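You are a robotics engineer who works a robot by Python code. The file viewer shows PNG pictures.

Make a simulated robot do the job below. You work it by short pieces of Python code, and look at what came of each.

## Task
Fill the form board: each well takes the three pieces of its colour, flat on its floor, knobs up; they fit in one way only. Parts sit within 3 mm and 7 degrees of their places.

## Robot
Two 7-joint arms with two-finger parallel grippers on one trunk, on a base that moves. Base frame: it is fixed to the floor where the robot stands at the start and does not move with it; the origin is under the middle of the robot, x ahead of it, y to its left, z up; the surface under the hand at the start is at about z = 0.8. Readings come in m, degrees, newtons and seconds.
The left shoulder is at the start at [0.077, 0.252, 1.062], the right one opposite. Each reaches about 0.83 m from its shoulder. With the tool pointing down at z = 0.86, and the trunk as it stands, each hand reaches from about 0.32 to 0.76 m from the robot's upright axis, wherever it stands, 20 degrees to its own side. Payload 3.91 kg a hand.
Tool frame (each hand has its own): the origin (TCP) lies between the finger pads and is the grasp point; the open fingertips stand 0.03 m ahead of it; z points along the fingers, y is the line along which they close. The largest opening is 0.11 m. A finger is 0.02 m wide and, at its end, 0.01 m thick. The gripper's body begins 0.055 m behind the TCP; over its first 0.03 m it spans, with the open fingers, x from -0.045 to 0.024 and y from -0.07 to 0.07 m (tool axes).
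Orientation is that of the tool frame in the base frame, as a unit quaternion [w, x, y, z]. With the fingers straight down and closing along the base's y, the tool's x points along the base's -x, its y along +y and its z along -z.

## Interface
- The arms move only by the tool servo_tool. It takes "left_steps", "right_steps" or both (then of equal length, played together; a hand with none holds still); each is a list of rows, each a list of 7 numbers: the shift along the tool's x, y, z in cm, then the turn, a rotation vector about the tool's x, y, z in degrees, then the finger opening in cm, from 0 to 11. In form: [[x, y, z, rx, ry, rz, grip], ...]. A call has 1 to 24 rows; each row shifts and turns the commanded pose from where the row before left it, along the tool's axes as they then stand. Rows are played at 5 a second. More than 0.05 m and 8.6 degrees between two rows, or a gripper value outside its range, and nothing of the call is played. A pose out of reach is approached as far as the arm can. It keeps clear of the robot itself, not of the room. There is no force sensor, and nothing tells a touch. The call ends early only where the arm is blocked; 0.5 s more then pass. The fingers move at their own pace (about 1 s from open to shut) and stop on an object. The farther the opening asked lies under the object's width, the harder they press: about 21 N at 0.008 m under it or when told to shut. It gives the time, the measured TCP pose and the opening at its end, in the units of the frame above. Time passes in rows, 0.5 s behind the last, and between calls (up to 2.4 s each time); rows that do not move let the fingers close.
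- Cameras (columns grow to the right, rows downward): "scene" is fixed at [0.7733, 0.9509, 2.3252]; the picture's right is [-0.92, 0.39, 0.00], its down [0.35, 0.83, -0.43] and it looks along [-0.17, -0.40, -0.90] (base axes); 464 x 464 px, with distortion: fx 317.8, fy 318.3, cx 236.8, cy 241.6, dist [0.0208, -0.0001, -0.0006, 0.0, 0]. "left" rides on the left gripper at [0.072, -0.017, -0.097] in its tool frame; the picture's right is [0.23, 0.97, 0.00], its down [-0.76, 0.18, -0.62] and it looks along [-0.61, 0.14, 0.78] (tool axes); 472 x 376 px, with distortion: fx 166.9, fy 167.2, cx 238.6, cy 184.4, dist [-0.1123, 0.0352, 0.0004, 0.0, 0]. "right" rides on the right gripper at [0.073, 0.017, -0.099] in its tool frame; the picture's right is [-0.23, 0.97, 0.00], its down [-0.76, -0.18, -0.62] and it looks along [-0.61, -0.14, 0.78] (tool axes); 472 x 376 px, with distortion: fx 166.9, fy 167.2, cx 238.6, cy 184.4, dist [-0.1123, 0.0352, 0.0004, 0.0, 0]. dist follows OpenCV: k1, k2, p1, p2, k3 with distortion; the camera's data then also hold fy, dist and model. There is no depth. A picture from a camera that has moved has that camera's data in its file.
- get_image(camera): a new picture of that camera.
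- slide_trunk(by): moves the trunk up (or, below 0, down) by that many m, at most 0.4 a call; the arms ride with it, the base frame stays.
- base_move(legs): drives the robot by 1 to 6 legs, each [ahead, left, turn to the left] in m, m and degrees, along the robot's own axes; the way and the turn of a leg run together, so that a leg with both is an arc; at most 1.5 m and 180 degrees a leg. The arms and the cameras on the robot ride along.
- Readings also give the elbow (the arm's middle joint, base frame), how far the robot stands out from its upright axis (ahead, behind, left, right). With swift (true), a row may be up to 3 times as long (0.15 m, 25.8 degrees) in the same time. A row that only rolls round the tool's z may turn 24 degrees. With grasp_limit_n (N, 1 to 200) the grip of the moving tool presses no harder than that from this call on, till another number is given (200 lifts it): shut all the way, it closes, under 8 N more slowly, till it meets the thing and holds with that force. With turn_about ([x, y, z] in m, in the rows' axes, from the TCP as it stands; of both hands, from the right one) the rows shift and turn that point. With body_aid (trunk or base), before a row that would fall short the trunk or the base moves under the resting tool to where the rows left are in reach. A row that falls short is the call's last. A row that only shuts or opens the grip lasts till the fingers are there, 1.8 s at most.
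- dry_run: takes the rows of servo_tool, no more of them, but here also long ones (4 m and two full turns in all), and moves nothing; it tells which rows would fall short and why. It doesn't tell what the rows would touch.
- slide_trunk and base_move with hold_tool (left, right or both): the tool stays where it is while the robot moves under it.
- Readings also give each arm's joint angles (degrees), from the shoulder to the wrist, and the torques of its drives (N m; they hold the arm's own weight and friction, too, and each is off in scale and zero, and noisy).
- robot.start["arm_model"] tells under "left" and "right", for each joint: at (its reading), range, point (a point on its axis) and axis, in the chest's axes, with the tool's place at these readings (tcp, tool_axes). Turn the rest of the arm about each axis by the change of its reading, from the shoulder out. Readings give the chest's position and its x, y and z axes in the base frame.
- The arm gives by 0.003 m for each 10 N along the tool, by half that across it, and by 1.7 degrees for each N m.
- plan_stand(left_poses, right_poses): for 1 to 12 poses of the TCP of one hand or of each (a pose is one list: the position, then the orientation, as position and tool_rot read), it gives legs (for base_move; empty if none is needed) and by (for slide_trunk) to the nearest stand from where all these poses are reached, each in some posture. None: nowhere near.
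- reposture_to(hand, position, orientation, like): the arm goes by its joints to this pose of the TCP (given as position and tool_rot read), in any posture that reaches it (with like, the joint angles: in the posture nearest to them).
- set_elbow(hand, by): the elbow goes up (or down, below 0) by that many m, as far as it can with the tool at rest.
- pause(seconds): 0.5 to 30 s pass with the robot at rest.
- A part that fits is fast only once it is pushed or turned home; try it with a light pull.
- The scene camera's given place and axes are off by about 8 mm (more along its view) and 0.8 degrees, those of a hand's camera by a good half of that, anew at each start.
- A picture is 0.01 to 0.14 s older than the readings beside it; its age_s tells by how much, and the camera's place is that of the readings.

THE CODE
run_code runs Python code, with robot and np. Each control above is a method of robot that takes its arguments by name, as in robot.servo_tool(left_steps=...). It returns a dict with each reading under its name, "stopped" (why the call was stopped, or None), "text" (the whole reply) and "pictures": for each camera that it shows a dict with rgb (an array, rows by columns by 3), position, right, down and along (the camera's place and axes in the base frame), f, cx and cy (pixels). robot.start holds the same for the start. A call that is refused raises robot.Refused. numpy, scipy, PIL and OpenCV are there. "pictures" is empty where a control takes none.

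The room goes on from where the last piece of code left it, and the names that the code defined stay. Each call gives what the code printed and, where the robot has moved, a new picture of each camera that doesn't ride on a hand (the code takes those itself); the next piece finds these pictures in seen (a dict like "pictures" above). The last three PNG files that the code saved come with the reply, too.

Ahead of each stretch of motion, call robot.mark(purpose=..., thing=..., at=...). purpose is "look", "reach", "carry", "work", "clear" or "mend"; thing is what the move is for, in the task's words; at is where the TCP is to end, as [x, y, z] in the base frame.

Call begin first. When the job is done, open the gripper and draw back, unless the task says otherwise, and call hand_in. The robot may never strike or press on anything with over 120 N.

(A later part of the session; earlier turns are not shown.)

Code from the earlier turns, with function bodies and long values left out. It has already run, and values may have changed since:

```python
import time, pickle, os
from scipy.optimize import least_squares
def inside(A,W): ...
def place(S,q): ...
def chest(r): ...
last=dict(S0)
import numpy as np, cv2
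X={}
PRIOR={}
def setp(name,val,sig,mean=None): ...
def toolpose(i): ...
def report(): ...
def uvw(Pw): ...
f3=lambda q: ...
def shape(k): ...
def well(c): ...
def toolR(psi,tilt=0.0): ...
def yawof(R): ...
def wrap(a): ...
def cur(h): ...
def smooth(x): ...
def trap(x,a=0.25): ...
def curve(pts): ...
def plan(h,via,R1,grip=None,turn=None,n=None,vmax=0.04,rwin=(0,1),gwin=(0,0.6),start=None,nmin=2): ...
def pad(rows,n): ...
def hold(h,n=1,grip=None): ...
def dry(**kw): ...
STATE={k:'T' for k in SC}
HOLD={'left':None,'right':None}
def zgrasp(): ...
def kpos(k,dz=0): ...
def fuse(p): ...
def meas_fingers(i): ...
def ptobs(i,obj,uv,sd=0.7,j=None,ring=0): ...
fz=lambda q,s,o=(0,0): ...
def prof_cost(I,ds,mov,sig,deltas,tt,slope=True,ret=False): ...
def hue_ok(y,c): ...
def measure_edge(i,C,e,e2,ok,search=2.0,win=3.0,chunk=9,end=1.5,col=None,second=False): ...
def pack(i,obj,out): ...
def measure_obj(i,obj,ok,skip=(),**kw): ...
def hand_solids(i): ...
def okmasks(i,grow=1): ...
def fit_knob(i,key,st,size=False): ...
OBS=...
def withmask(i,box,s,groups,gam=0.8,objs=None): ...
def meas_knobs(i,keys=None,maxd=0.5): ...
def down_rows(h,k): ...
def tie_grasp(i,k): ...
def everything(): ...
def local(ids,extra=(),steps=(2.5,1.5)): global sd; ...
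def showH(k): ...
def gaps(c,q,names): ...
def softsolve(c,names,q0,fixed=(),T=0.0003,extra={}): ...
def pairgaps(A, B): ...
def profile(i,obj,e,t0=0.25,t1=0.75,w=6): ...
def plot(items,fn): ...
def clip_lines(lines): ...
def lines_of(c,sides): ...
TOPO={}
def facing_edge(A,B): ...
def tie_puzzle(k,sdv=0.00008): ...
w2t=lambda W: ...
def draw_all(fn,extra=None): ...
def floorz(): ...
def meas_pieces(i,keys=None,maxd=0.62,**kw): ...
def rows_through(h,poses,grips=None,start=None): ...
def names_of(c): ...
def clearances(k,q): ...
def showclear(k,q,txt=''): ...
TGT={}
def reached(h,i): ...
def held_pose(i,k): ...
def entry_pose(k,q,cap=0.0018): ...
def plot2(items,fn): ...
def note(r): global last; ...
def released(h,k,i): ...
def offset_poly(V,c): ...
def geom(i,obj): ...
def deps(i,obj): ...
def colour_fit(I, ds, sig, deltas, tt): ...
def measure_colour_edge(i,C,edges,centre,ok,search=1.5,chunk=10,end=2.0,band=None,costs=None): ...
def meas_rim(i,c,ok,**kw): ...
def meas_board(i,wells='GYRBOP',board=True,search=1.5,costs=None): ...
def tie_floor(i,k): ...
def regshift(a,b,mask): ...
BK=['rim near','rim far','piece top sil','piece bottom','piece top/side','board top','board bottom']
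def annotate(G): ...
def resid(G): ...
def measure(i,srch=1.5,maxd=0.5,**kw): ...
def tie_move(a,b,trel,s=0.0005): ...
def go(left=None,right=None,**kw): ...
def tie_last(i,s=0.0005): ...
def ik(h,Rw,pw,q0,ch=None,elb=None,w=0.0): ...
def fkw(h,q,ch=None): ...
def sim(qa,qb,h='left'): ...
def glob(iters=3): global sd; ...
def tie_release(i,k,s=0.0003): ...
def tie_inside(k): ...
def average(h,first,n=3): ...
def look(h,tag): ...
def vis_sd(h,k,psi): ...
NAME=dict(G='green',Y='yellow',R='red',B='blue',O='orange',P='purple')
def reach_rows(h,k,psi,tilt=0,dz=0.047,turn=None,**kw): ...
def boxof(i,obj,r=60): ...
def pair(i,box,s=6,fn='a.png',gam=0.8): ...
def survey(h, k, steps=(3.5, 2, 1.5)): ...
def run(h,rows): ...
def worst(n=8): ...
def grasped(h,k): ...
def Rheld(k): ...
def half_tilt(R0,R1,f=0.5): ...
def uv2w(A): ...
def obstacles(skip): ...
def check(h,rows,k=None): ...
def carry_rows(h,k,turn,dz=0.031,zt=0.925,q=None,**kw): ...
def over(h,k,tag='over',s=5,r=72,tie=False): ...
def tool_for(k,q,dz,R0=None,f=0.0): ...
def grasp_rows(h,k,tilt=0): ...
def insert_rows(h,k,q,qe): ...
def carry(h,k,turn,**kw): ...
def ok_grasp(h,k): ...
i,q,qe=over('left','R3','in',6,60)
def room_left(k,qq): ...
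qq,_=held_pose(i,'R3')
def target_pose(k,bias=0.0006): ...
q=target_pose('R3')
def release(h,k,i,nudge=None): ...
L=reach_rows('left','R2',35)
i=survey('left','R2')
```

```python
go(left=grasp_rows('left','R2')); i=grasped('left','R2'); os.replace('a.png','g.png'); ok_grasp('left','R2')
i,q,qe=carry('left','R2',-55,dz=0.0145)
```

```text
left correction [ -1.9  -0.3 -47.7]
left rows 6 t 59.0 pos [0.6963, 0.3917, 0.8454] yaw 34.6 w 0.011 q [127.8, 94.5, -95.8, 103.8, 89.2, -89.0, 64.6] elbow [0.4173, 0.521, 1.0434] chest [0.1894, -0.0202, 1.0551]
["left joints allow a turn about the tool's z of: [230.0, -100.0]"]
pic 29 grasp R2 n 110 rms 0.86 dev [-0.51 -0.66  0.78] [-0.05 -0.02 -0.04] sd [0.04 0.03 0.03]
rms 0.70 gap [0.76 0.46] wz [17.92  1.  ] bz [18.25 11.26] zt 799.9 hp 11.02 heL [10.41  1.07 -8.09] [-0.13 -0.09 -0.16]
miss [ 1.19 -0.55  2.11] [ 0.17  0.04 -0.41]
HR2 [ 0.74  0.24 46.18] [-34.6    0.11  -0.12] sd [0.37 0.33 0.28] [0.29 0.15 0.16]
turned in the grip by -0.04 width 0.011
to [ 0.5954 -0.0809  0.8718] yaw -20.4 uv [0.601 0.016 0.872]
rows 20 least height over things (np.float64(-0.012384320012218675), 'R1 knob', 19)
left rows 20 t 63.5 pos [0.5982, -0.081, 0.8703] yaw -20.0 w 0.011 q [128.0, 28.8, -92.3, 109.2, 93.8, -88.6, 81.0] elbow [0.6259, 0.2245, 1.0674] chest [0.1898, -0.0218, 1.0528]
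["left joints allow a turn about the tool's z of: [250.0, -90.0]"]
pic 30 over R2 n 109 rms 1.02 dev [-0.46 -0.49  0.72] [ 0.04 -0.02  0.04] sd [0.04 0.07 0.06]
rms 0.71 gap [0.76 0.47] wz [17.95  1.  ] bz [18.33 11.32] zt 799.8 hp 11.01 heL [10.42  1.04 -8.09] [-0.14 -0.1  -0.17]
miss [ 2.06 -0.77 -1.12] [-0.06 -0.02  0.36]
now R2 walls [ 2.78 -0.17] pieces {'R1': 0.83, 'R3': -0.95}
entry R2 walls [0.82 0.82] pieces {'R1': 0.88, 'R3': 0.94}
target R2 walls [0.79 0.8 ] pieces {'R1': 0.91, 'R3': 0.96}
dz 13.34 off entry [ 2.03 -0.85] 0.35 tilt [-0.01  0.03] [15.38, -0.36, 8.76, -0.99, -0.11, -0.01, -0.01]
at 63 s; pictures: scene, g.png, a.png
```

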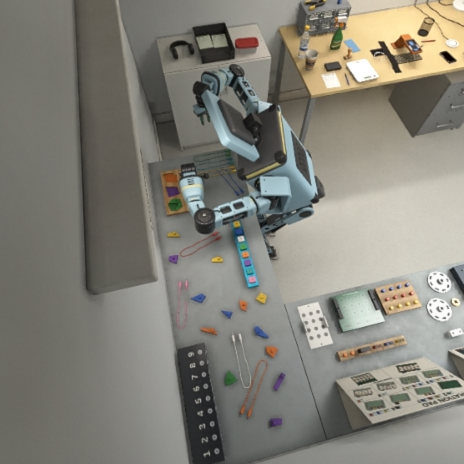

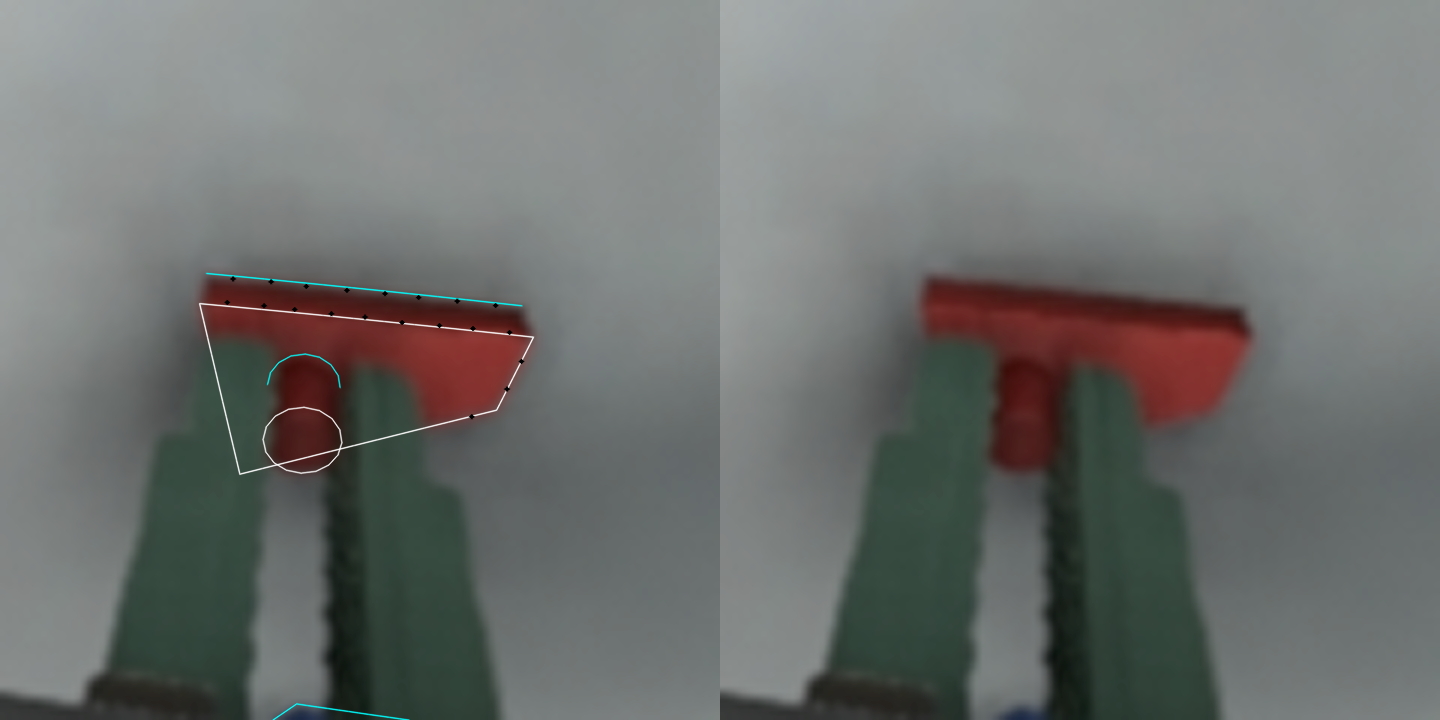

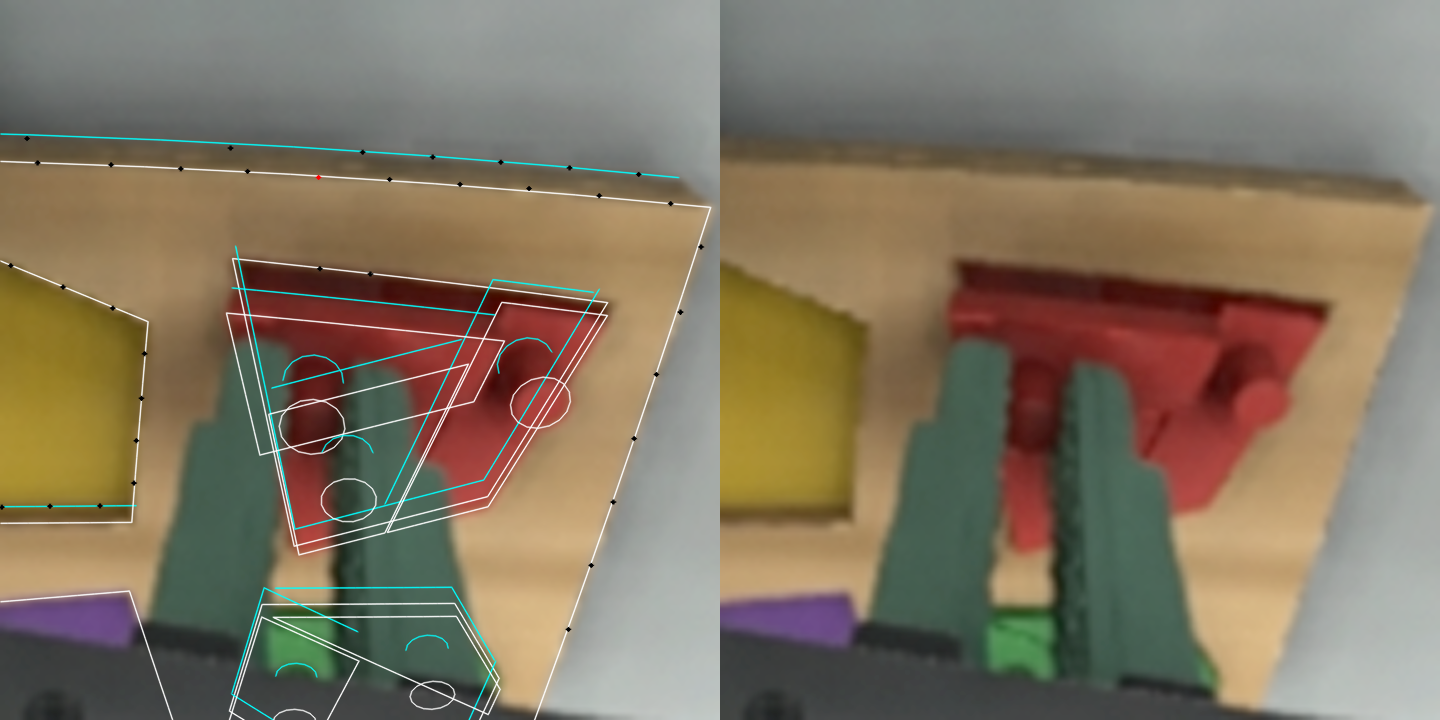

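```python
def remeasure(ids=None):
    for j in (list(OBS) if ids is None else ids): measure(j,1.5,0.62 if j<4 else 0.5)
def showbias(): print(dict(zip(BK,X['bias'].reshape(2,7).T.round(2).tolist())))
showbias(); t0=time.time()
PRIOR['bias'][1][:]=0.05
for _ in range(2):
    glob(); remeasure(); glob(); showbias()
print(time.time()-t0); report(); showH('R2')
print([(j,(X['pose%d'%j][:3]*1000).round(1).tolist()) for j in OBS])
qq,dz=held_pose(i,'R2'); q=target_pose('R2'); showclear('R2',qq,'now'); showclear('R2',q,'target'); print(dz,(qq-q)*[1000,1000,57.3])
for j,k in((11,'G1'),(16,'G2'),(21,'R1'),(26,'R3')): print(k,round(held_pose(j,k)[1]*1000,2))
```

```text
{'rim near': [-0.11, -0.12], 'rim far': [-0.15, -0.1], 'piece top sil': [0.01, 0.05], 'piece bottom': [-0.32, -0.35], 'piece top/side': [0.13, 0.06], 'board top': [0.18, 0.11], 'board bottom': [-0.27, -0.17]}
rms 0.72 gap [0.73 0.49] wz [17.54  1.  ] bz [17.89 10.83] zt 800.2 hp 10.73 heL [10.37  1.03 -8.11] [-0.14 -0.08 -0.17]
rms 0.71 gap [0.7  0.48] wz [17.44  1.  ] bz [17.87 10.79] zt 800.2 hp 10.71 heL [10.35  1.04 -8.14] [-0.14 -0.06 -0.17]
{'rim near': [-0.06, -0.08], 'rim far': [-0.11, -0.06], 'piece top sil': [-0.01, 0.01], 'piece bottom': [-0.13, -0.08], 'piece top/side': [0.11, 0.03], 'board top': [0.15, 0.07], 'board bottom': [-0.12, -0.04]}
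rms 0.71 gap [0.7  0.48] wz [17.44  1.  ] bz [17.87 10.79] zt 800.2 hp 10.71 heL [10.35  1.04 -8.14] [-0.14 -0.06 -0.17]
rms 0.71 gap [0.72 0.49] wz [17.39  1.  ] bz [17.8  10.73] zt 800.3 hp 10.72 heL [10.35  1.03 -8.14] [-0.14 -0.06 -0.17]
{'rim near': [-0.06, -0.08], 'rim far': [-0.11, -0.06], 'piece top sil': [-0.0, 0.02], 'piece bottom': [-0.14, -0.07], 'piece top/side': [0.11, 0.03], 'board top': [0.15, 0.08], 'board bottom': [-0.11, -0.04]}
61.633371114730835
left [10.35  1.03 -8.14] [-0.14 -0.06 -0.17] [0.12 0.07 0.17 0.01 0.02 0.03]
right [-4.08  0.39  0.54] [-0.4   0.08 -0.22] [0.15 0.1  0.19 0.03 0.05 0.04]
zt [800.25] [0.25]
bz [17.8  10.73] [0.1  0.11]
pg [10.72  5.8  15.91] [0.05 0.1  0.1 ]
fg [9.58 0.75] [0.09 0.06]
HR2 [ 0.75  0.26 45.98] [-34.52   0.1   -0.15] sd [0.37 0.33 0.28] [0.29 0.15 0.16]
[(0, [-0.0, 0.8, 0.9]), (1, [0.8, 0.5, 0.3]), (2, [0.6, 0.7, 0.9]), (3, [0.5, 0.3, -0.3]), (4, [-0.4, 0.0, 0.2]), (5, [0.8, 0.6, -0.6]), (8, [-0.4, -0.3, 0.6]), (9, [0.1, 0.3, 0.3]), (10, [-0.7, -0.4, 0.2]), (11, [-1.1, -0.2, -1.0]), (12, [-1.0, -0.4, -1.1]), (13, [0.6, 0.1, -0.6]), (14, [0.3, -0.4, -0.3]), (15, [0.2, -0.1, -0.3]), (16, [0.6, -0.3, -0.3]), (17, [0.2, -0.3, -0.3]), (18, [-0.1, 0.5, -0.1]), (19, [-0.5, 0.2, -0.1]), (20, [-0.1, -0.3, -0.7]), (21, [-0.1, -0.1, -0.3]), (22, [-0.3, -0.1, 0.0]), (23, [-0.3, -0.6, 0.4]), (24, [-0.5, -0.5, 0.6]), (25, [-0.3, -0.2, -1.1]), (26, [-0.2, -0.2, -0.7]), (27, [0.3, -0.8, -0.4]), (28, [0.4, -0.2, 1.1]), (29, [-0.4, -0.6, 0.8]), (30, [-0.5, -0.4, 0.6])]
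now R2 walls [ 2.74 -0.15] pieces {'R1': 0.84, 'R3': -0.82}
target R2 walls [0.78 0.78] pieces {'R1': 0.9, 'R3': 0.94}
0.01375533081995306 [ 1.9557273  -0.83235828  0.21740352]
G1 0.26
G2 0.33
R1 0.89
R3 0.78
at 63 s; pictures: none, as the robot has not moved
```

```python
def lower(h,k,q,dzs):
    R0,p0=cur(h); Re,pe=tool_for(k,q,0,R0); up=np.array([0,0,1.]); print('correction',((pe-p0)[:2]*1000).round(2),'yaw %.2f'%wrap(yawof(Re)-yawof(R0)))
    ps=[(Re,pe+up*z/1000) for z in dzs]; TGT[h]=ps[-1]; go(**{h:rows_through(h,ps)})
lower('left','R2',q,[13.5,12.8,10.3,8.0]); i,q,qe=over('left','R2','low',6,60)
```

```text
correction [-1.96  0.83] yaw -0.22
left rows 4 t 64.5 pos [0.5953, -0.0799, 0.8657] yaw -20.4 w 0.011 q [127.5, 28.9, -92.6, 109.7, 93.2, -88.2, 81.0] elbow [0.6262, 0.2264, 1.064] chest [0.1899, -0.0219, 1.0528]
["left joints allow a turn about the tool's z of: [250.0, -90.0]"]
pic 31 low R2 n 110 rms 0.90 dev [-0.48 -0.47 -0.08] [ 0.05 -0.03 -0.05] sd [0.04 0.07 0.06]
rms 0.71 gap [0.71 0.49] wz [17.45  1.  ] bz [17.87 10.82] zt 800.2 hp 10.71 heL [10.37  1.01 -8.13] [-0.15 -0.07 -0.17]
miss [-0.32  0.26  0.02] [ 0.    0.01 -0.22]
now R2 walls [0.42 1.04] pieces {'R1': 0.75, 'R3': 1.16}
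entry R2 walls [0.81 0.8 ] pieces {'R1': 0.87, 'R3': 0.92}
target R2 walls [0.78 0.78] pieces {'R1': 0.9, 'R3': 0.95}
dz 7.96 off entry [-0.38  0.23] -0.21 tilt [-0.01  0.05] [15.54, 0.23, 8.72, -0.35, -0.14, -0.04, 0.05]
at 65 s; pictures: scene, a.png
```

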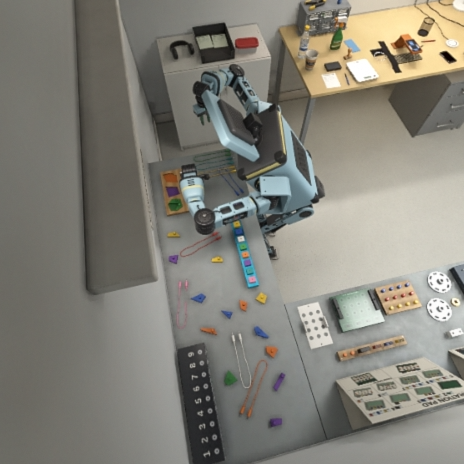

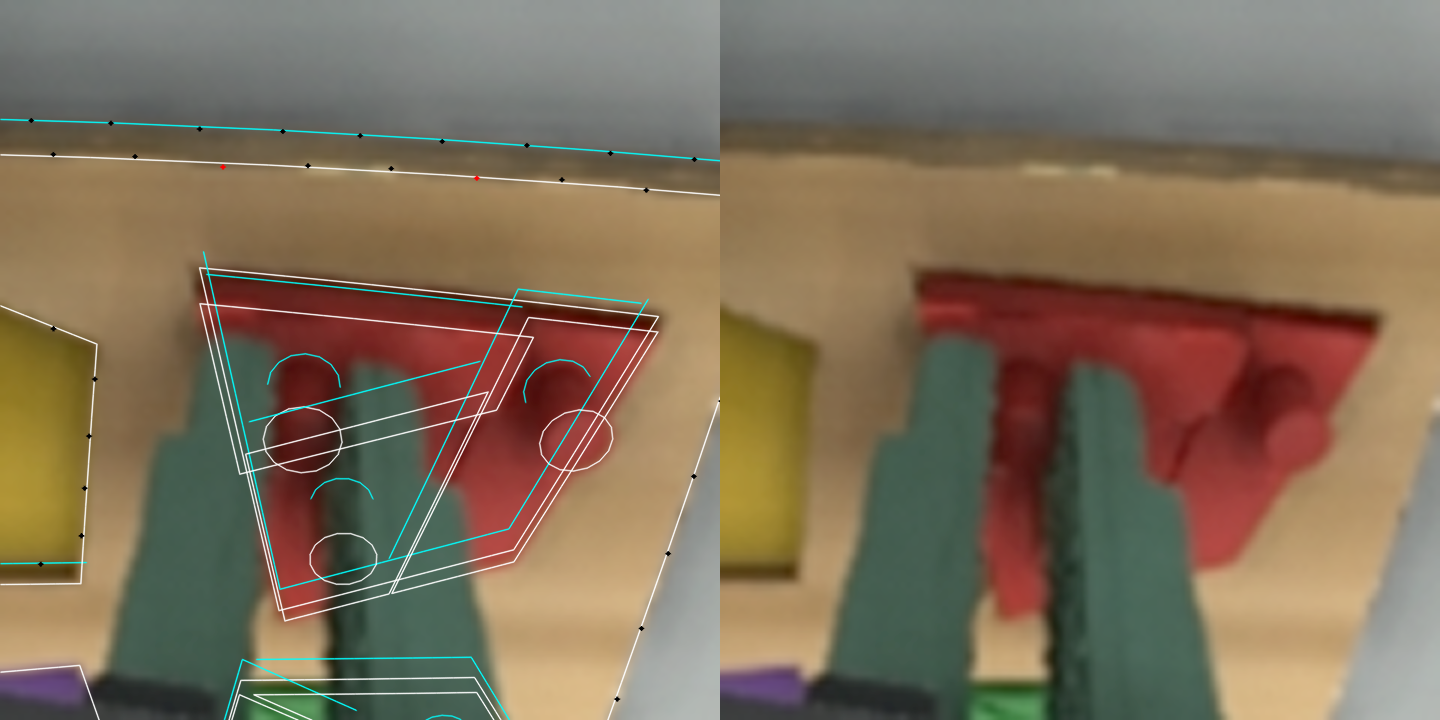

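```python
qq,_=held_pose(i,'R2'); lower('left','R2',qq+0.6*np.r_[(q-qq)[:2],0],[5.5,2.5,0.3]); i,q,qe=over('left','R2','in',6,60)
```

```text
correction [ 0.22 -0.15] yaw -0.00
left rows 3 t 65.4 pos [0.5957, -0.081, 0.8568] yaw -20.4 w 0.011 q [126.7, 28.9, -93.0, 109.8, 92.3, -87.7, 81.1] elbow [0.6258, 0.2275, 1.0596] chest [0.1899, -0.0219, 1.0528]
["left joints allow a turn about the tool's z of: [250.0, -90.0]"]
pic 32 in R2 n 106 rms 0.78 dev [-0.4   0.38  0.61] [ 0.04 -0.05 -0.06] sd [0.03 0.07 0.07]
rms 0.71 gap [0.71 0.5 ] wz [17.46  1.  ] bz [17.89 10.84] zt 800.2 hp 10.70 heL [10.4   1.   -8.12] [-0.16 -0.08 -0.17]
miss [-0.02  0.12  0.2 ] [-0.04 -0.02 -0.03]
now R2 walls [0.61 0.99] pieces {'R1': 0.71, 'R3': 0.98}
entry R2 walls [0.81 0.8 ] pieces {'R1': 0.87, 'R3': 0.93}
target R2 walls [0.79 0.79] pieces {'R1': 0.9, 'R3': 0.96}
dz 0.49 off entry [-0.2   0.19] -0.24 tilt [0.   0.01] [15.4, -0.12, 8.71, -0.59, -0.11, -0.04, 0.03]
at 65 s; pictures: scene, a.png
```

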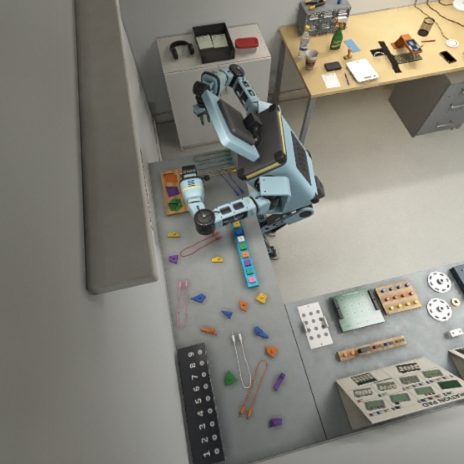

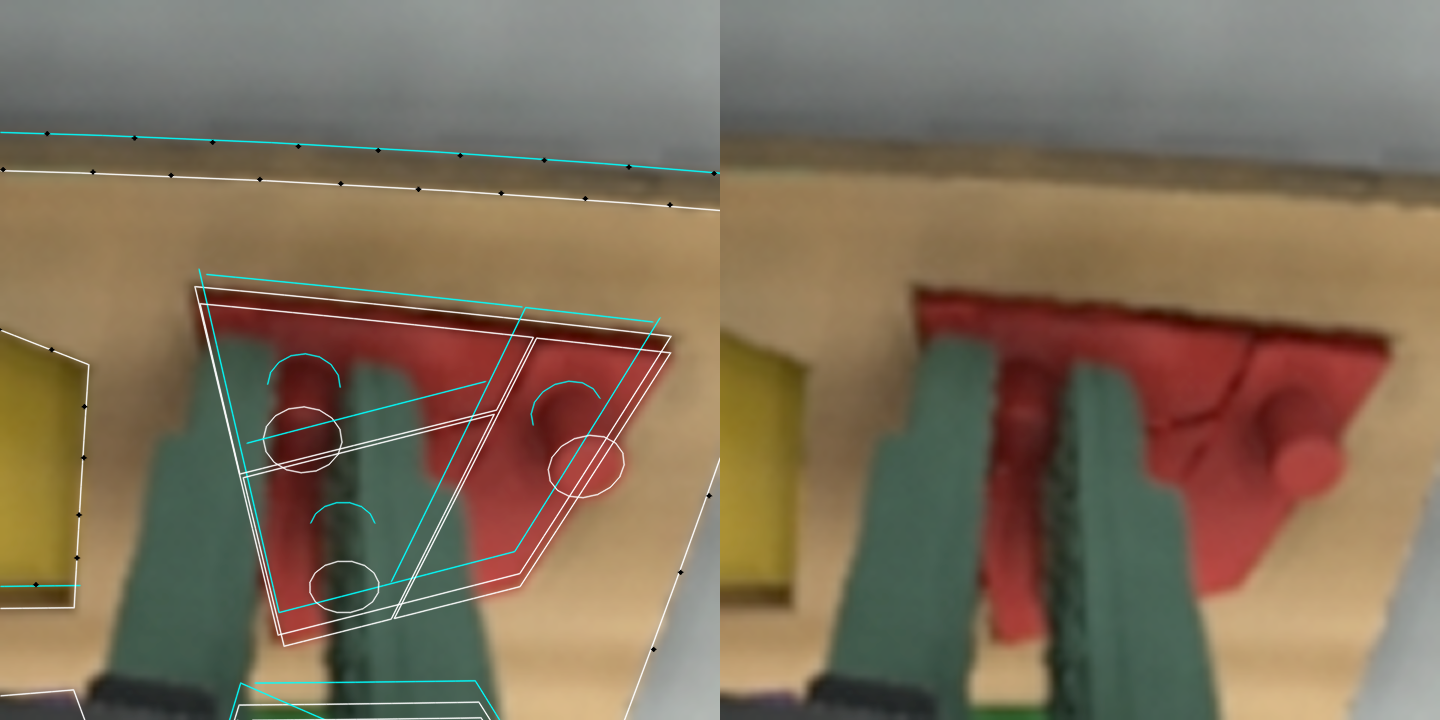

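```python
def fetch(h,k,psi,**kw):
    robot.mark(purpose='reach',thing=NAME[k[0]]+' piece',at=kpos(k).round(3).tolist())
    L=reach_rows(h,k,psi,**kw); assert check(h,L)>0.008; run(h,L); return survey(h,k)
release('left','R2',i); i=fetch('left','Y1',25)
```

```text
left rows 1 t 66.0 pos [0.5956, -0.081, 0.8569] yaw -20.4 w 0.0196 q [126.7, 28.9, -93.0, 109.8, 92.2, -87.7, 81.1] elbow [0.6258, 0.2275, 1.0596] chest [0.1898, -0.0219, 1.0528]
["left joints allow a turn about the tool's z of: [250.0, -90.0]"]
pic 33 open R2 n 103 rms 0.79 dev [-0.46  0.36  0.49] [ 0.03 -0.04 -0.06] sd [0.03 0.07 0.06]
hand moved on release [-0.07 -0.03 -0.01]
left at R2 walls [0.61 0.99] pieces {'R1': 0.71, 'R3': 0.98}
rows 11 least height over things (np.float64(0.03393254140279045), 'Y1 knob', 10)
left rows 11 t 68.8 pos [0.7752, 0.0942, 0.8913] yaw 25.0 w 0.0306 q [129.2, 49.9, -92.9, 89.6, 94.1, -91.9, 85.4] elbow [0.5959, 0.3444, 1.0706] chest [0.188, -0.0205, 1.0586]
["left joints allow a turn about the tool's z of: [250.0, -80.0]"]
pic 34 hover Y1 n 70 rms 0.70 dev [ 0.34 -0.37  0.48] [-0.   -0.01  0.04] sd [0.08 0.07 0.08]
rms 0.71 gap [0.72 0.52] wz [17.5  1. ] bz [17.93 10.88] zt 800.2 hp 10.71 heL [10.43  0.98 -8.12] [-0.16 -0.09 -0.18]
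rms 0.85 gap [0.73 0.52] wz [17.55  1.  ] bz [17.98 10.93] zt 800.2 hp 10.74 heL [10.43  0.98 -8.13] [-0.16 -0.09 -0.18]
miss [-0.21  2.35  1.55] [0.02 0.24 0.01]
Y1 edges [8 5 0 4] rms px 0.14 knob [array([ 0.13, -0.09])] T [ 0.7746  0.0909 -0.    ] turn -52.2
at 69 s; pictures: scene, o.png, a.png
```

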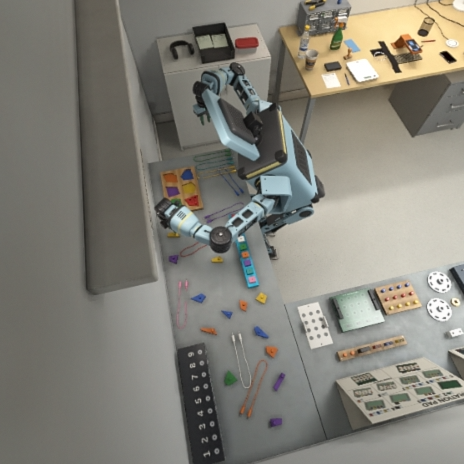

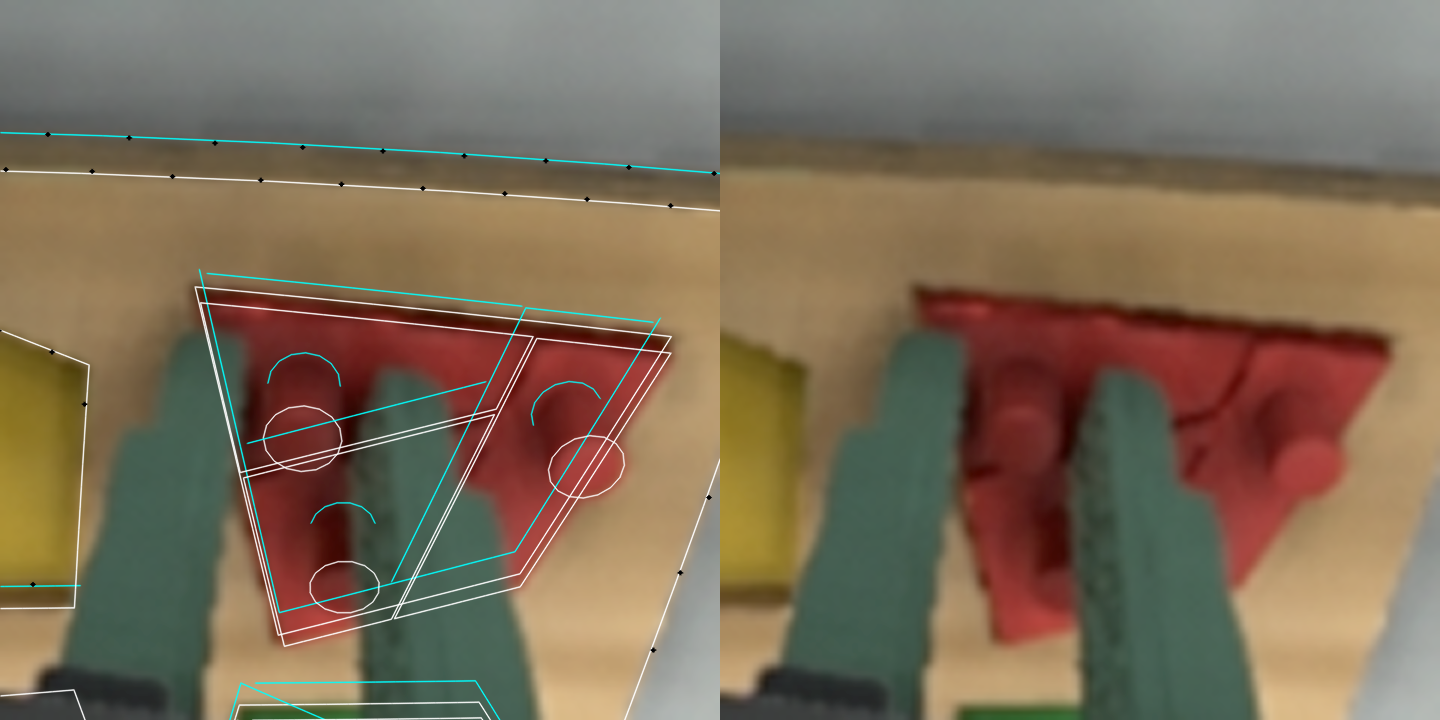

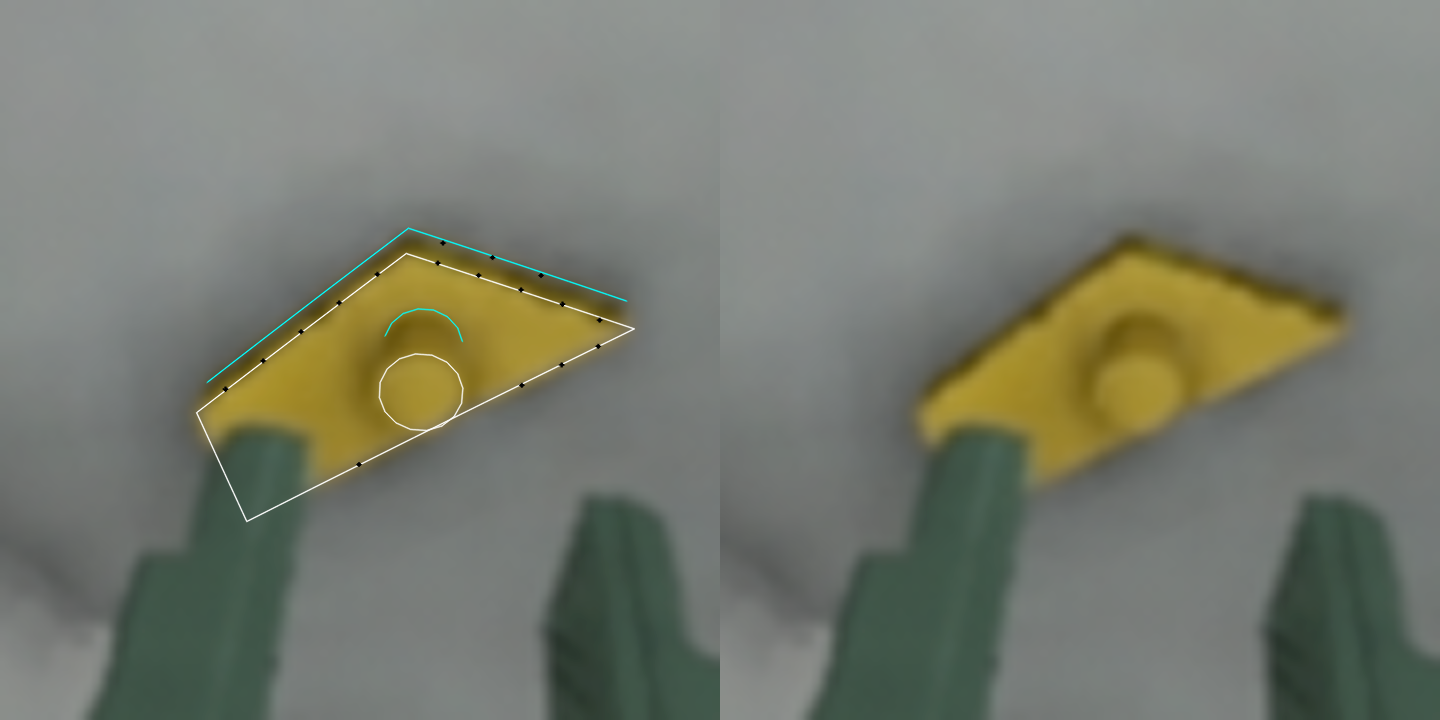

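```python
def grasp_rows(h,k,tilt=0):
    R0,p0=cur(h); R1=toolR(yawof(R0),tilt)
    e=kpos(k,0.01*abs(np.sin(np.radians(tilt)))*0.5-0.0003)+np.r_[-0.024*R1[:2,2],0]; print(h,'correction',((e-p0)*1000).round(1)); TGT[h]=(R1,e)
    return np.r_[plan(h,[e+[0,0,0.02],e],half_tilt(R0,R1,0.3),grip=2.4,n=5,gwin=(0,1)),hold(h,1,0.0)]
def take(h,k,tilt=0):
    go(**{h:grasp_rows(h,k,tilt)}); i=grasped(h,k); os.replace('a.png','g.png'); ok_grasp(h,k); return i
take('left','Y1'); i,q,qe=carry('left','Y1',-52,dz=0.016)
```

```text
left correction [  0.3  -2.4 -48.9]
left rows 6 t 70.5 pos [0.7746, 0.0898, 0.8425] yaw 24.8 w 0.0106 q [125.2, 49.7, -95.2, 90.1, 91.3, -86.1, 86.0] elbow [0.6011, 0.3469, 1.0525] chest [0.1896, -0.0212, 1.0553]
["left joints allow a turn about the tool's z of: [250.0, -80.0]"]
pic 35 grasp Y1 n 50 rms 0.96 dev [-0.27 -0.26  0.19] [ 0.03 -0.03 -0.  ] sd [0.1  0.11 0.12]
rms 0.72 gap [0.75 0.53] wz [17.37  1.  ] bz [17.8  10.76] zt 800.2 hp 10.74 heL [10.45  0.96 -8.12] [-0.17 -0.1  -0.18]
miss [-0.31 -1.54 -1.33] [-0.15 -0.13 -0.11]
HY1 [-0.56  0.21 42.05] [-24.78  -0.14  -0.03] sd [0.29 0.24 0.29] [0.27 0.15 0.17]
turned in the grip by 0.11 width 0.0106
to [ 0.5799 -0.1547  0.8691] yaw -27.6 uv [ 0.597 -0.059  0.869]
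rows 15 least height over things (np.float64(0.008967514638475005), 'board', 14)
left rows 15 t 73.9 pos [0.5826, -0.1544, 0.8686] yaw -27.3 w 0.0106 q [125.8, 16.0, -91.6, 98.3, 92.7, -88.7, 75.7] elbow [0.6224, 0.152, 1.0646] chest [0.1887, -0.02, 1.06]
["left joints allow a turn about the tool's z of: [240.0, -120.0]"]
pic 36 over Y1 n 71 rms 0.78 dev [ 0.12 -0.43 -0.98] [-0.06 -0.    0.03] sd [0.05 0.11 0.07]
rms 0.72 gap [0.75 0.53] wz [17.35  1.  ] bz [17.8  10.74] zt 800.3 hp 10.74 heL [10.45  0.97 -8.11] [-0.16 -0.1  -0.18]
miss [ 2.06  0.27 -1.11] [-0.05  0.27  0.33]
now Y1 walls [3.17 2.01] pieces {}
entry Y1 walls [1.87 3.29 1.85] pieces {}
target Y1 walls [0.55 0.55 0.62] pieces {}
dz 14.86 off entry [1.88 0.24] 0.33 tilt [-0.21 -0.12] [16.04, 0.56, 8.73, -0.3, -0.13, 0.01, 0.07]
at 74 s; pictures: scene, g.png, a.png
```

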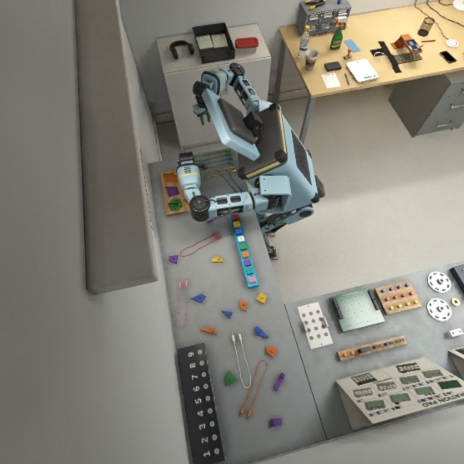

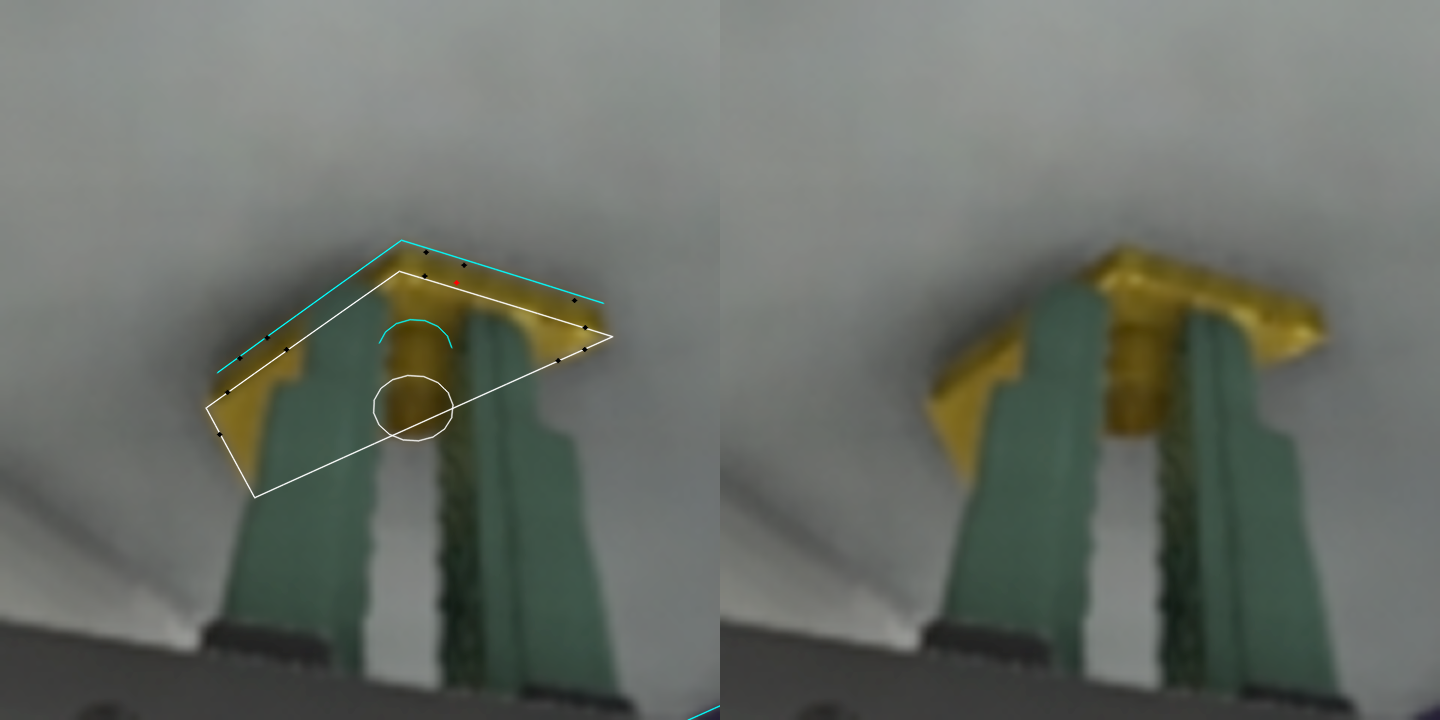

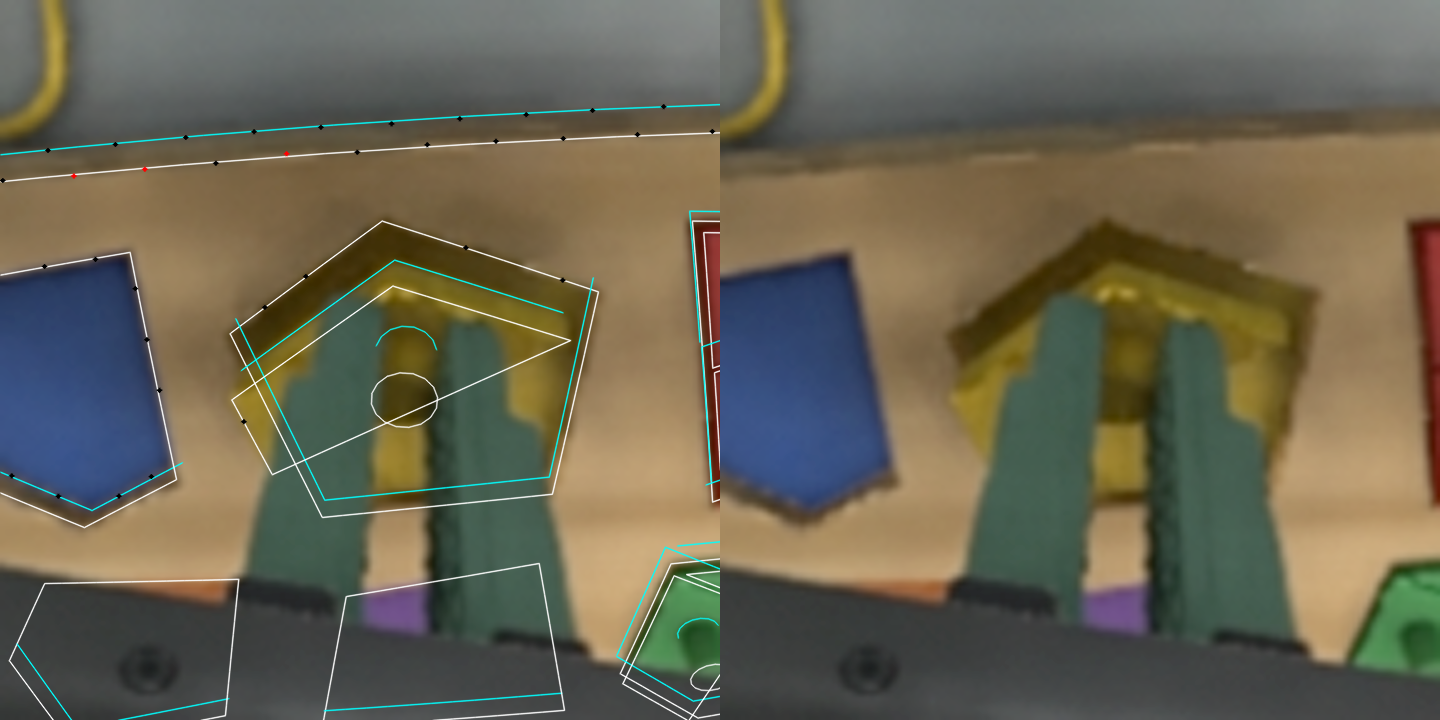

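```python
def target_pose(k,gap=0.00028):
    c=k[0]; names=names_of(c); fixed=[n for n in names if STATE[n]=='F' and n!=k]
    if len(fixed)==2: return softsolve(c,names,[X[('F' if n in fixed else 'N')+n][:3] for n in names],fixed)[names.index(k)]
    W=well(c); O=[place(shape(n),X['F'+n][:3]) for n in fixed]; q0=X['N'+k]; n=len(shape(k))
    pr=[(t[1],v) for j,t in enumerate(TOPO[k]) if t[0]=='w' for v in(j,(j+1)%n)]
    def f(x):
        A=place(shape(k),q0+x*[1e-3,1e-3,0.03]); D=inside(A,W)
        return np.r_[[(D[w,v]-gap)*1000 for w,v in pr],np.minimum(np.concatenate([D.ravel()]+[pairgaps(A,o) for o in O])-gap,0)*5000,x*0.15]
    return q0+least_squares(f,np.zeros(3)).x*[1e-3,1e-3,0.03]
def seat(h,k,i):
    q=target_pose(k); qe=entry_pose(k,q); showclear(k,q,'target'); showclear(k,qe,'entry'); print('from nominal',((q-X['N'+k])*[1000,1000,57.3]).round(2))
    go(**{h:insert_rows(h,k,q,qe)}); i,q,qe=over(h,k,'in',6,60); qq,_=held_pose(i,k); print('room left',room_left(k,qq),'at best',room_left(k,q)); return i,q,qe
i,q,qe=seat('left','Y1',i)
```

```text
target Y1 walls [0.46 0.27 0.41] pieces {}
entry Y1 walls [1.82 3.18 1.8 ] pieces {}
from nominal [-0.42 -0.26 -0.01]
first correction [-1.98 -0.3 ] yaw -0.32 height 14.9
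left rows 6 t 75.4 pos [0.578, -0.1571, 0.8558] yaw -27.5 w 0.0106 q [126.5, 15.3, -94.1, 98.6, 92.8, -86.4, 76.2] elbow [0.6238, 0.1493, 1.0644] chest [0.1884, -0.0211, 1.0572]
["left joints allow a turn about the tool's z of: [240.0, -90.0]"]
pic 37 in Y1 n 61 rms 0.89 dev [ 0.2   0.27 -1.18] [-0.06  0.03  0.04] sd [0.05 0.13 0.07]
rms 0.72 gap [0.75 0.53] wz [17.34  1.  ] bz [17.8  10.73] zt 800.3 hp 10.74 heL [10.45  0.98 -8.11] [-0.16 -0.1  -0.18]
miss [-0.13 -0.44  0.41] [ 0.16 -0.12 -0.07]
now Y1 walls [0.63 0.1  0.11] pieces {}
entry Y1 walls [1.82 3.18 1.8 ] pieces {}
target Y1 walls [0.46 0.27 0.41] pieces {}
dz 0.59 off entry [-2.58 -1.81] 0.00 tilt [-0.09  0.04] [16.57, -1.0, 8.82, -0.94, -0.07, 0.4, 0.03]
room left {'Y2': 0.9, 'Y3': 1.4} at best {'Y2': 0.88, 'Y3': 1.34}
at 75 s; pictures: scene, a.png
```

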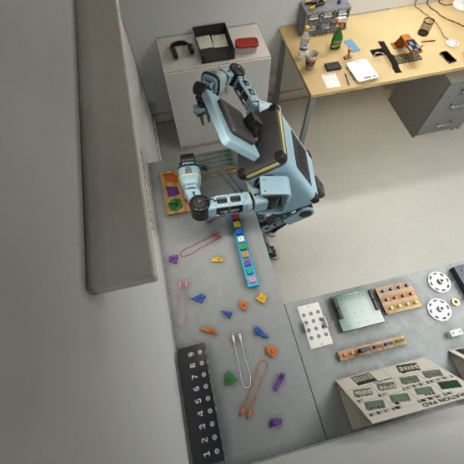

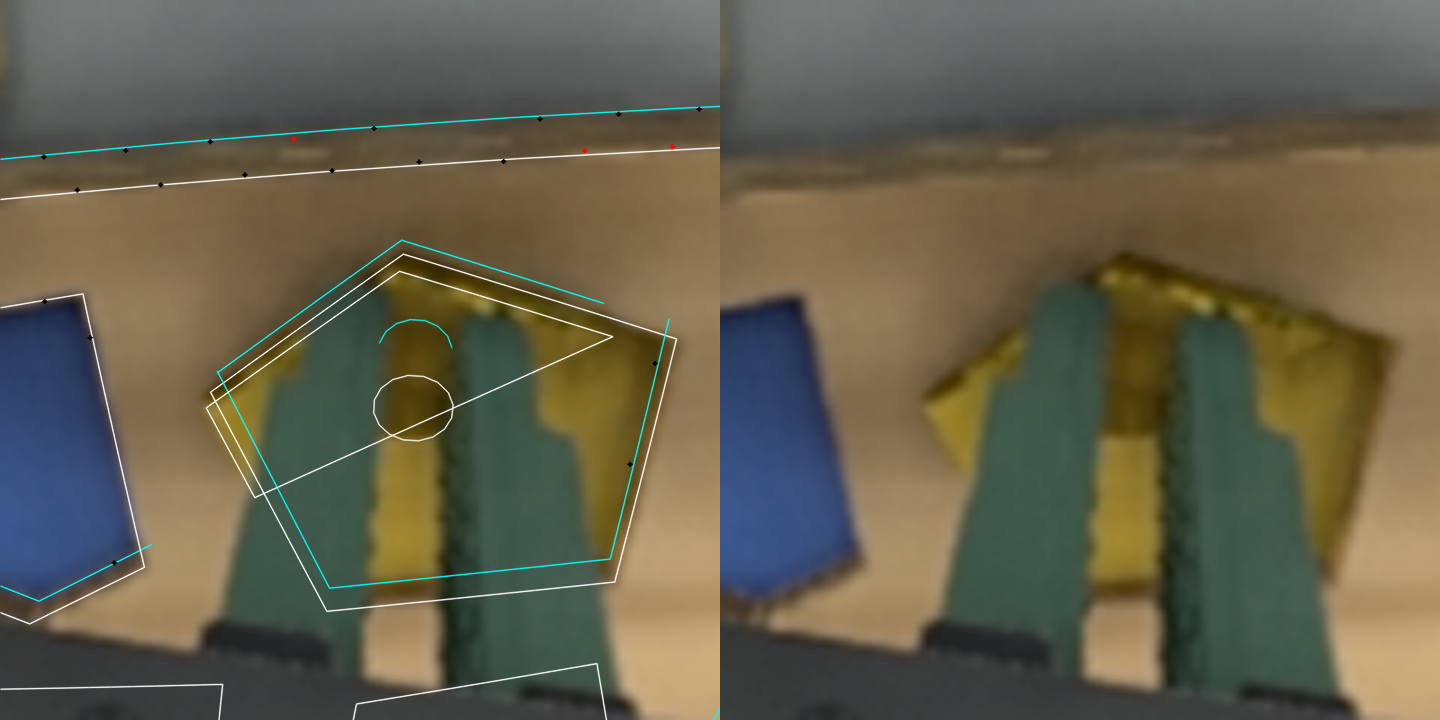

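```python
release('left','Y1',i); i=fetch('left','Y3',-20)
```

```text
left rows 1 t 76.0 pos [0.5766, -0.1584, 0.8553] yaw -27.5 w 0.0194 q [126.6, 15.1, -94.1, 98.4, 92.8, -86.5, 76.3] elbow [0.6213, 0.1449, 1.0649] chest [0.1884, -0.0214, 1.0572]
["left joints allow a turn about the tool's z of: [240.0, -90.0]"]
pic 38 open Y1 n 60 rms 0.89 dev [ 0.12 -0.17 -1.01] [-0.02  0.    0.06] sd [0.04 0.09 0.08]
hand moved on release [-0.63 -1.4   0.09]
left at Y1 walls [0.63 0.1  0.11] pieces {}
rows 27 least height over things (np.float64(0.017981018537397087), 'Y1 knob', 3)
Traceback (most recent call last):
  File "code68", line 2, in <module>
    release('left','Y1',i); i=fetch('left','Y3',-20)
                              ~~~~~^^^^^^^^^^^^^^^^^
  File "code65", line 4, in fetch
    L=reach_rows(h,k,psi,**kw); assert check(h,L)>0.008; run(h,L); return survey(h,k)
                                                         ~~~^^^^^
  File "code51", line 20, in run
    t=dry(**{h:rows}); assert 'every row' in t,t; return go(**{h:rows})
                              ^^^^^^^^^^^^^^^^
AssertionError: left hand would fall short: row 14 (row 14: joint 4 at its end (1 is at the shoulder); short by 0.022 m and 0.0 degrees; another posture of the arm reaches the last pose; with body_aid the robot looks for a place from which the rows are in reach)
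at 76 s; pictures: scene, o.png
```

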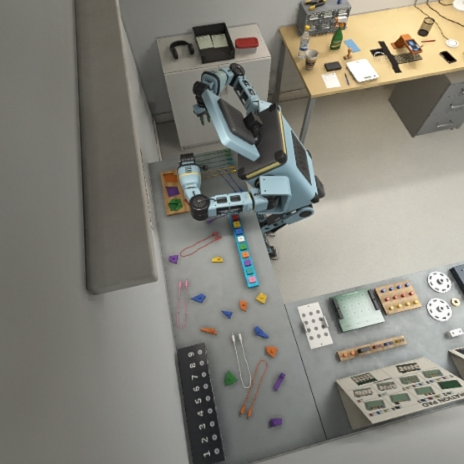

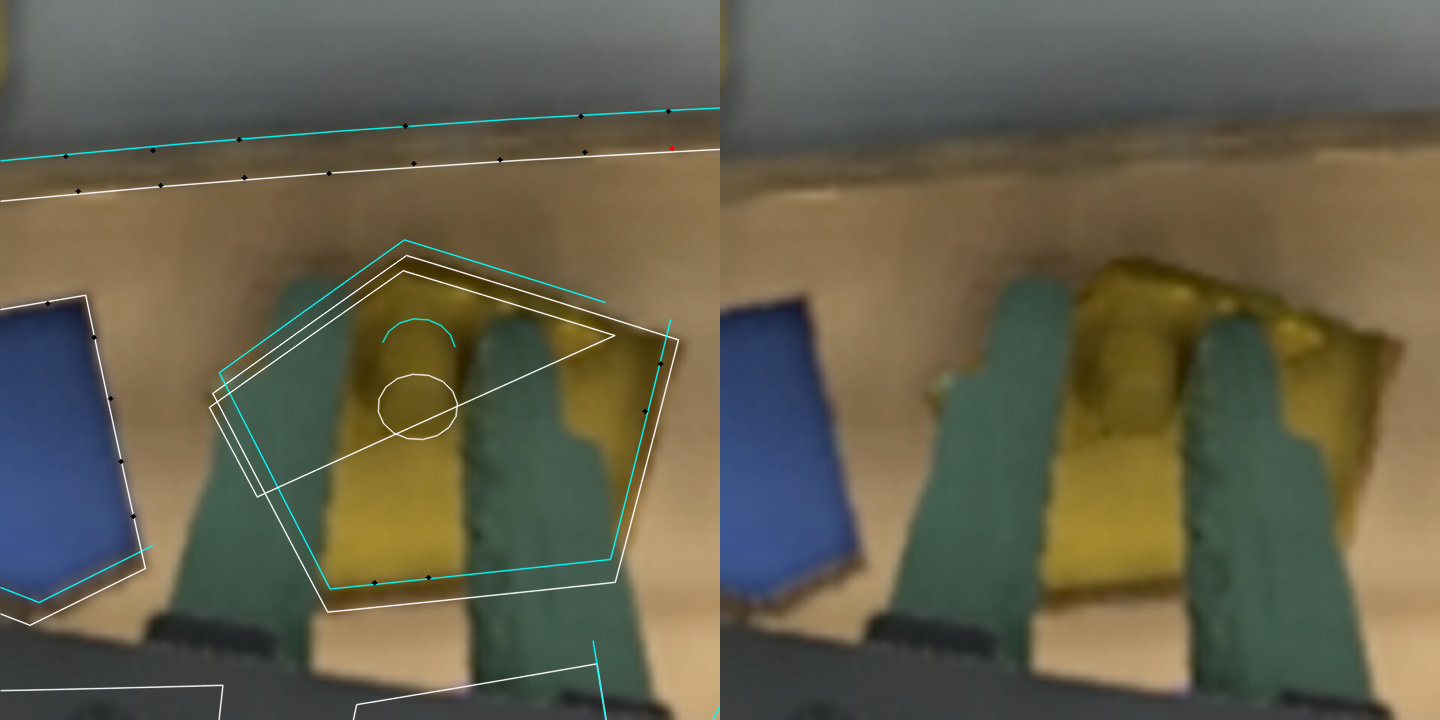

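```python
s_=open('movelib.py').read(); a=s_.index('def plan('); b=s_.index('def pad(')
exec(s_[a:b].replace('(rwin[1]-rwin[0]),0.1))','(rwin[1]-rwin[0]),0.05))').replace('trap(x,0.3)','trap(x,ramp)').replace('nmin=2)','nmin=2,ramp=0.3)'))
def shoulder(h):
    c,C=chest(last); return c+C@np.array([0.02,0.252 if h=='left' else -0.252,0])
def bow(h,a,b,z,r=0.31):
    s=shoulder(h)[:2]; d=b[:2]-a[:2]; t=np.clip((s-a[:2])@d/(d@d),0,1); m=a[:2]+t*d; D=np.linalg.norm(m-s)
    return [np.r_[s+(m-s)/D*(r+0.4*(r-D)+0.01),z]] if D<r and 0.2<t<0.8 else []
def fit24(h,via,R1,**kw):
    for vmax,ramp in((0.043,0.3),(0.049,0.25),(0.0495,0.18)):
        rows=plan(h,via,R1,vmax=vmax,ramp=ramp,**kw)
        if len(rows)<=24: break
    return rows
def reach_rows(h,k,psi,tilt=0,dz=0.047,turn=None,**kw):
    R0,p0=cur(h); R1=toolR(psi,tilt); e=kpos(k,dz)+np.r_[-0.03*R1[:2,2],0]; zt=0.925
    via=[p0+[0,0,0.015],p0+[0,0,0.05],np.r_[p0[:2]+(e[:2]-p0[:2])*0.12,zt],*bow(h,p0,e,zt),np.r_[e[:2]+(p0[:2]-e[:2])*0.1,zt],e] if p0[2]<0.89 else [np.r_[e[:2]+(p0[:2]-e[:2])*0.15,max(e[2]+0.03,(p0[2]+e[2])/2)],e]
    TGT[h]=(R1,e)
    return fit24(h,via,R1,grip=3.0,turn=psi-yawof(R0) if turn is None else turn,rwin=(0.17,1),gwin=(0.25,0.7),**kw)
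def carry_rows(h,k,turn,dz=0.031,zt=0.925,q=None,**kw):
    R0,p0=cur(h); q=entry_pose(k,target_pose(k)) if q is None else q; R1,e=tool_for(k,q,dz,R0,0.5)
    via=[p0+[0,0,0.05],np.r_[p0[:2]+(e[:2]-p0[:2])*0.08,zt],*bow(h,p0,e,zt),np.r_[e[:2]+(p0[:2]-e[:2])*0.06,zt],e+[0,0,0.03],e] if p0[2]<0.89 else [np.r_[e[:2]+(p0[:2]-e[:2])*0.08,max(zt,(p0[2]+e[2])/2)],e+[0,0,0.03],e]
    print('to',e.round(4),'yaw',round(yawof(R1),1),'uv',uvw(e).round(3)); TGT[h]=(R1,e)
    rows=fit24(h,via,R1,turn=turn,rwin=(0.1,0.86) if dz<0.028 else (0.1,0.92),**kw)
    if len(rows)>24 and dz>=0.028: rows=fit24(h,via,R1,turn=turn,rwin=(0.07,0.99),**kw)
    check(h,rows,k); return rows
i=fetch('left','Y3',-20)
```

```text
rows 23 least height over things (np.float64(0.02862733182291899), 'bar', 20)
left rows 23 t 80.9 pos [0.493, 0.5964, 0.8886] yaw -20.3 w 0.0296 q [124.3, 133.1, -85.1, 105.2, 90.8, -95.7, -27.5] elbow [0.1931, 0.5267, 1.0469] chest [0.1893, -0.0206, 1.0596]
["left joints allow a turn about the tool's z of: [140.0, -200.0]"]
pic 39 hover Y3 n 87 rms 0.75 dev [-0.3   1.05  0.73] [ 0.02 -0.01 -0.04] sd [0.11 0.09 0.19]
rms 0.72 gap [0.76 0.54] wz [17.35  1.  ] bz [17.8  10.72] zt 800.4 hp 10.74 heL [10.46  0.99 -8.1 ] [-0.16 -0.1  -0.18]
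rms 0.86 gap [0.77 0.55] wz [17.4  1. ] bz [17.84 10.76] zt 800.3 hp 10.77 heL [10.46  0.99 -8.1 ] [-0.16 -0.1  -0.18]
miss [ 0.74  2.07 -2.13] [-0.16 -0.12 -0.35]
Y3 edges [5 4 4 6] rms px 0.09 knob [array([-0.35,  0.75])] T [0.4923 0.5947 0.    ] turn 56.5
at 81 s; pictures: scene, a.png
```

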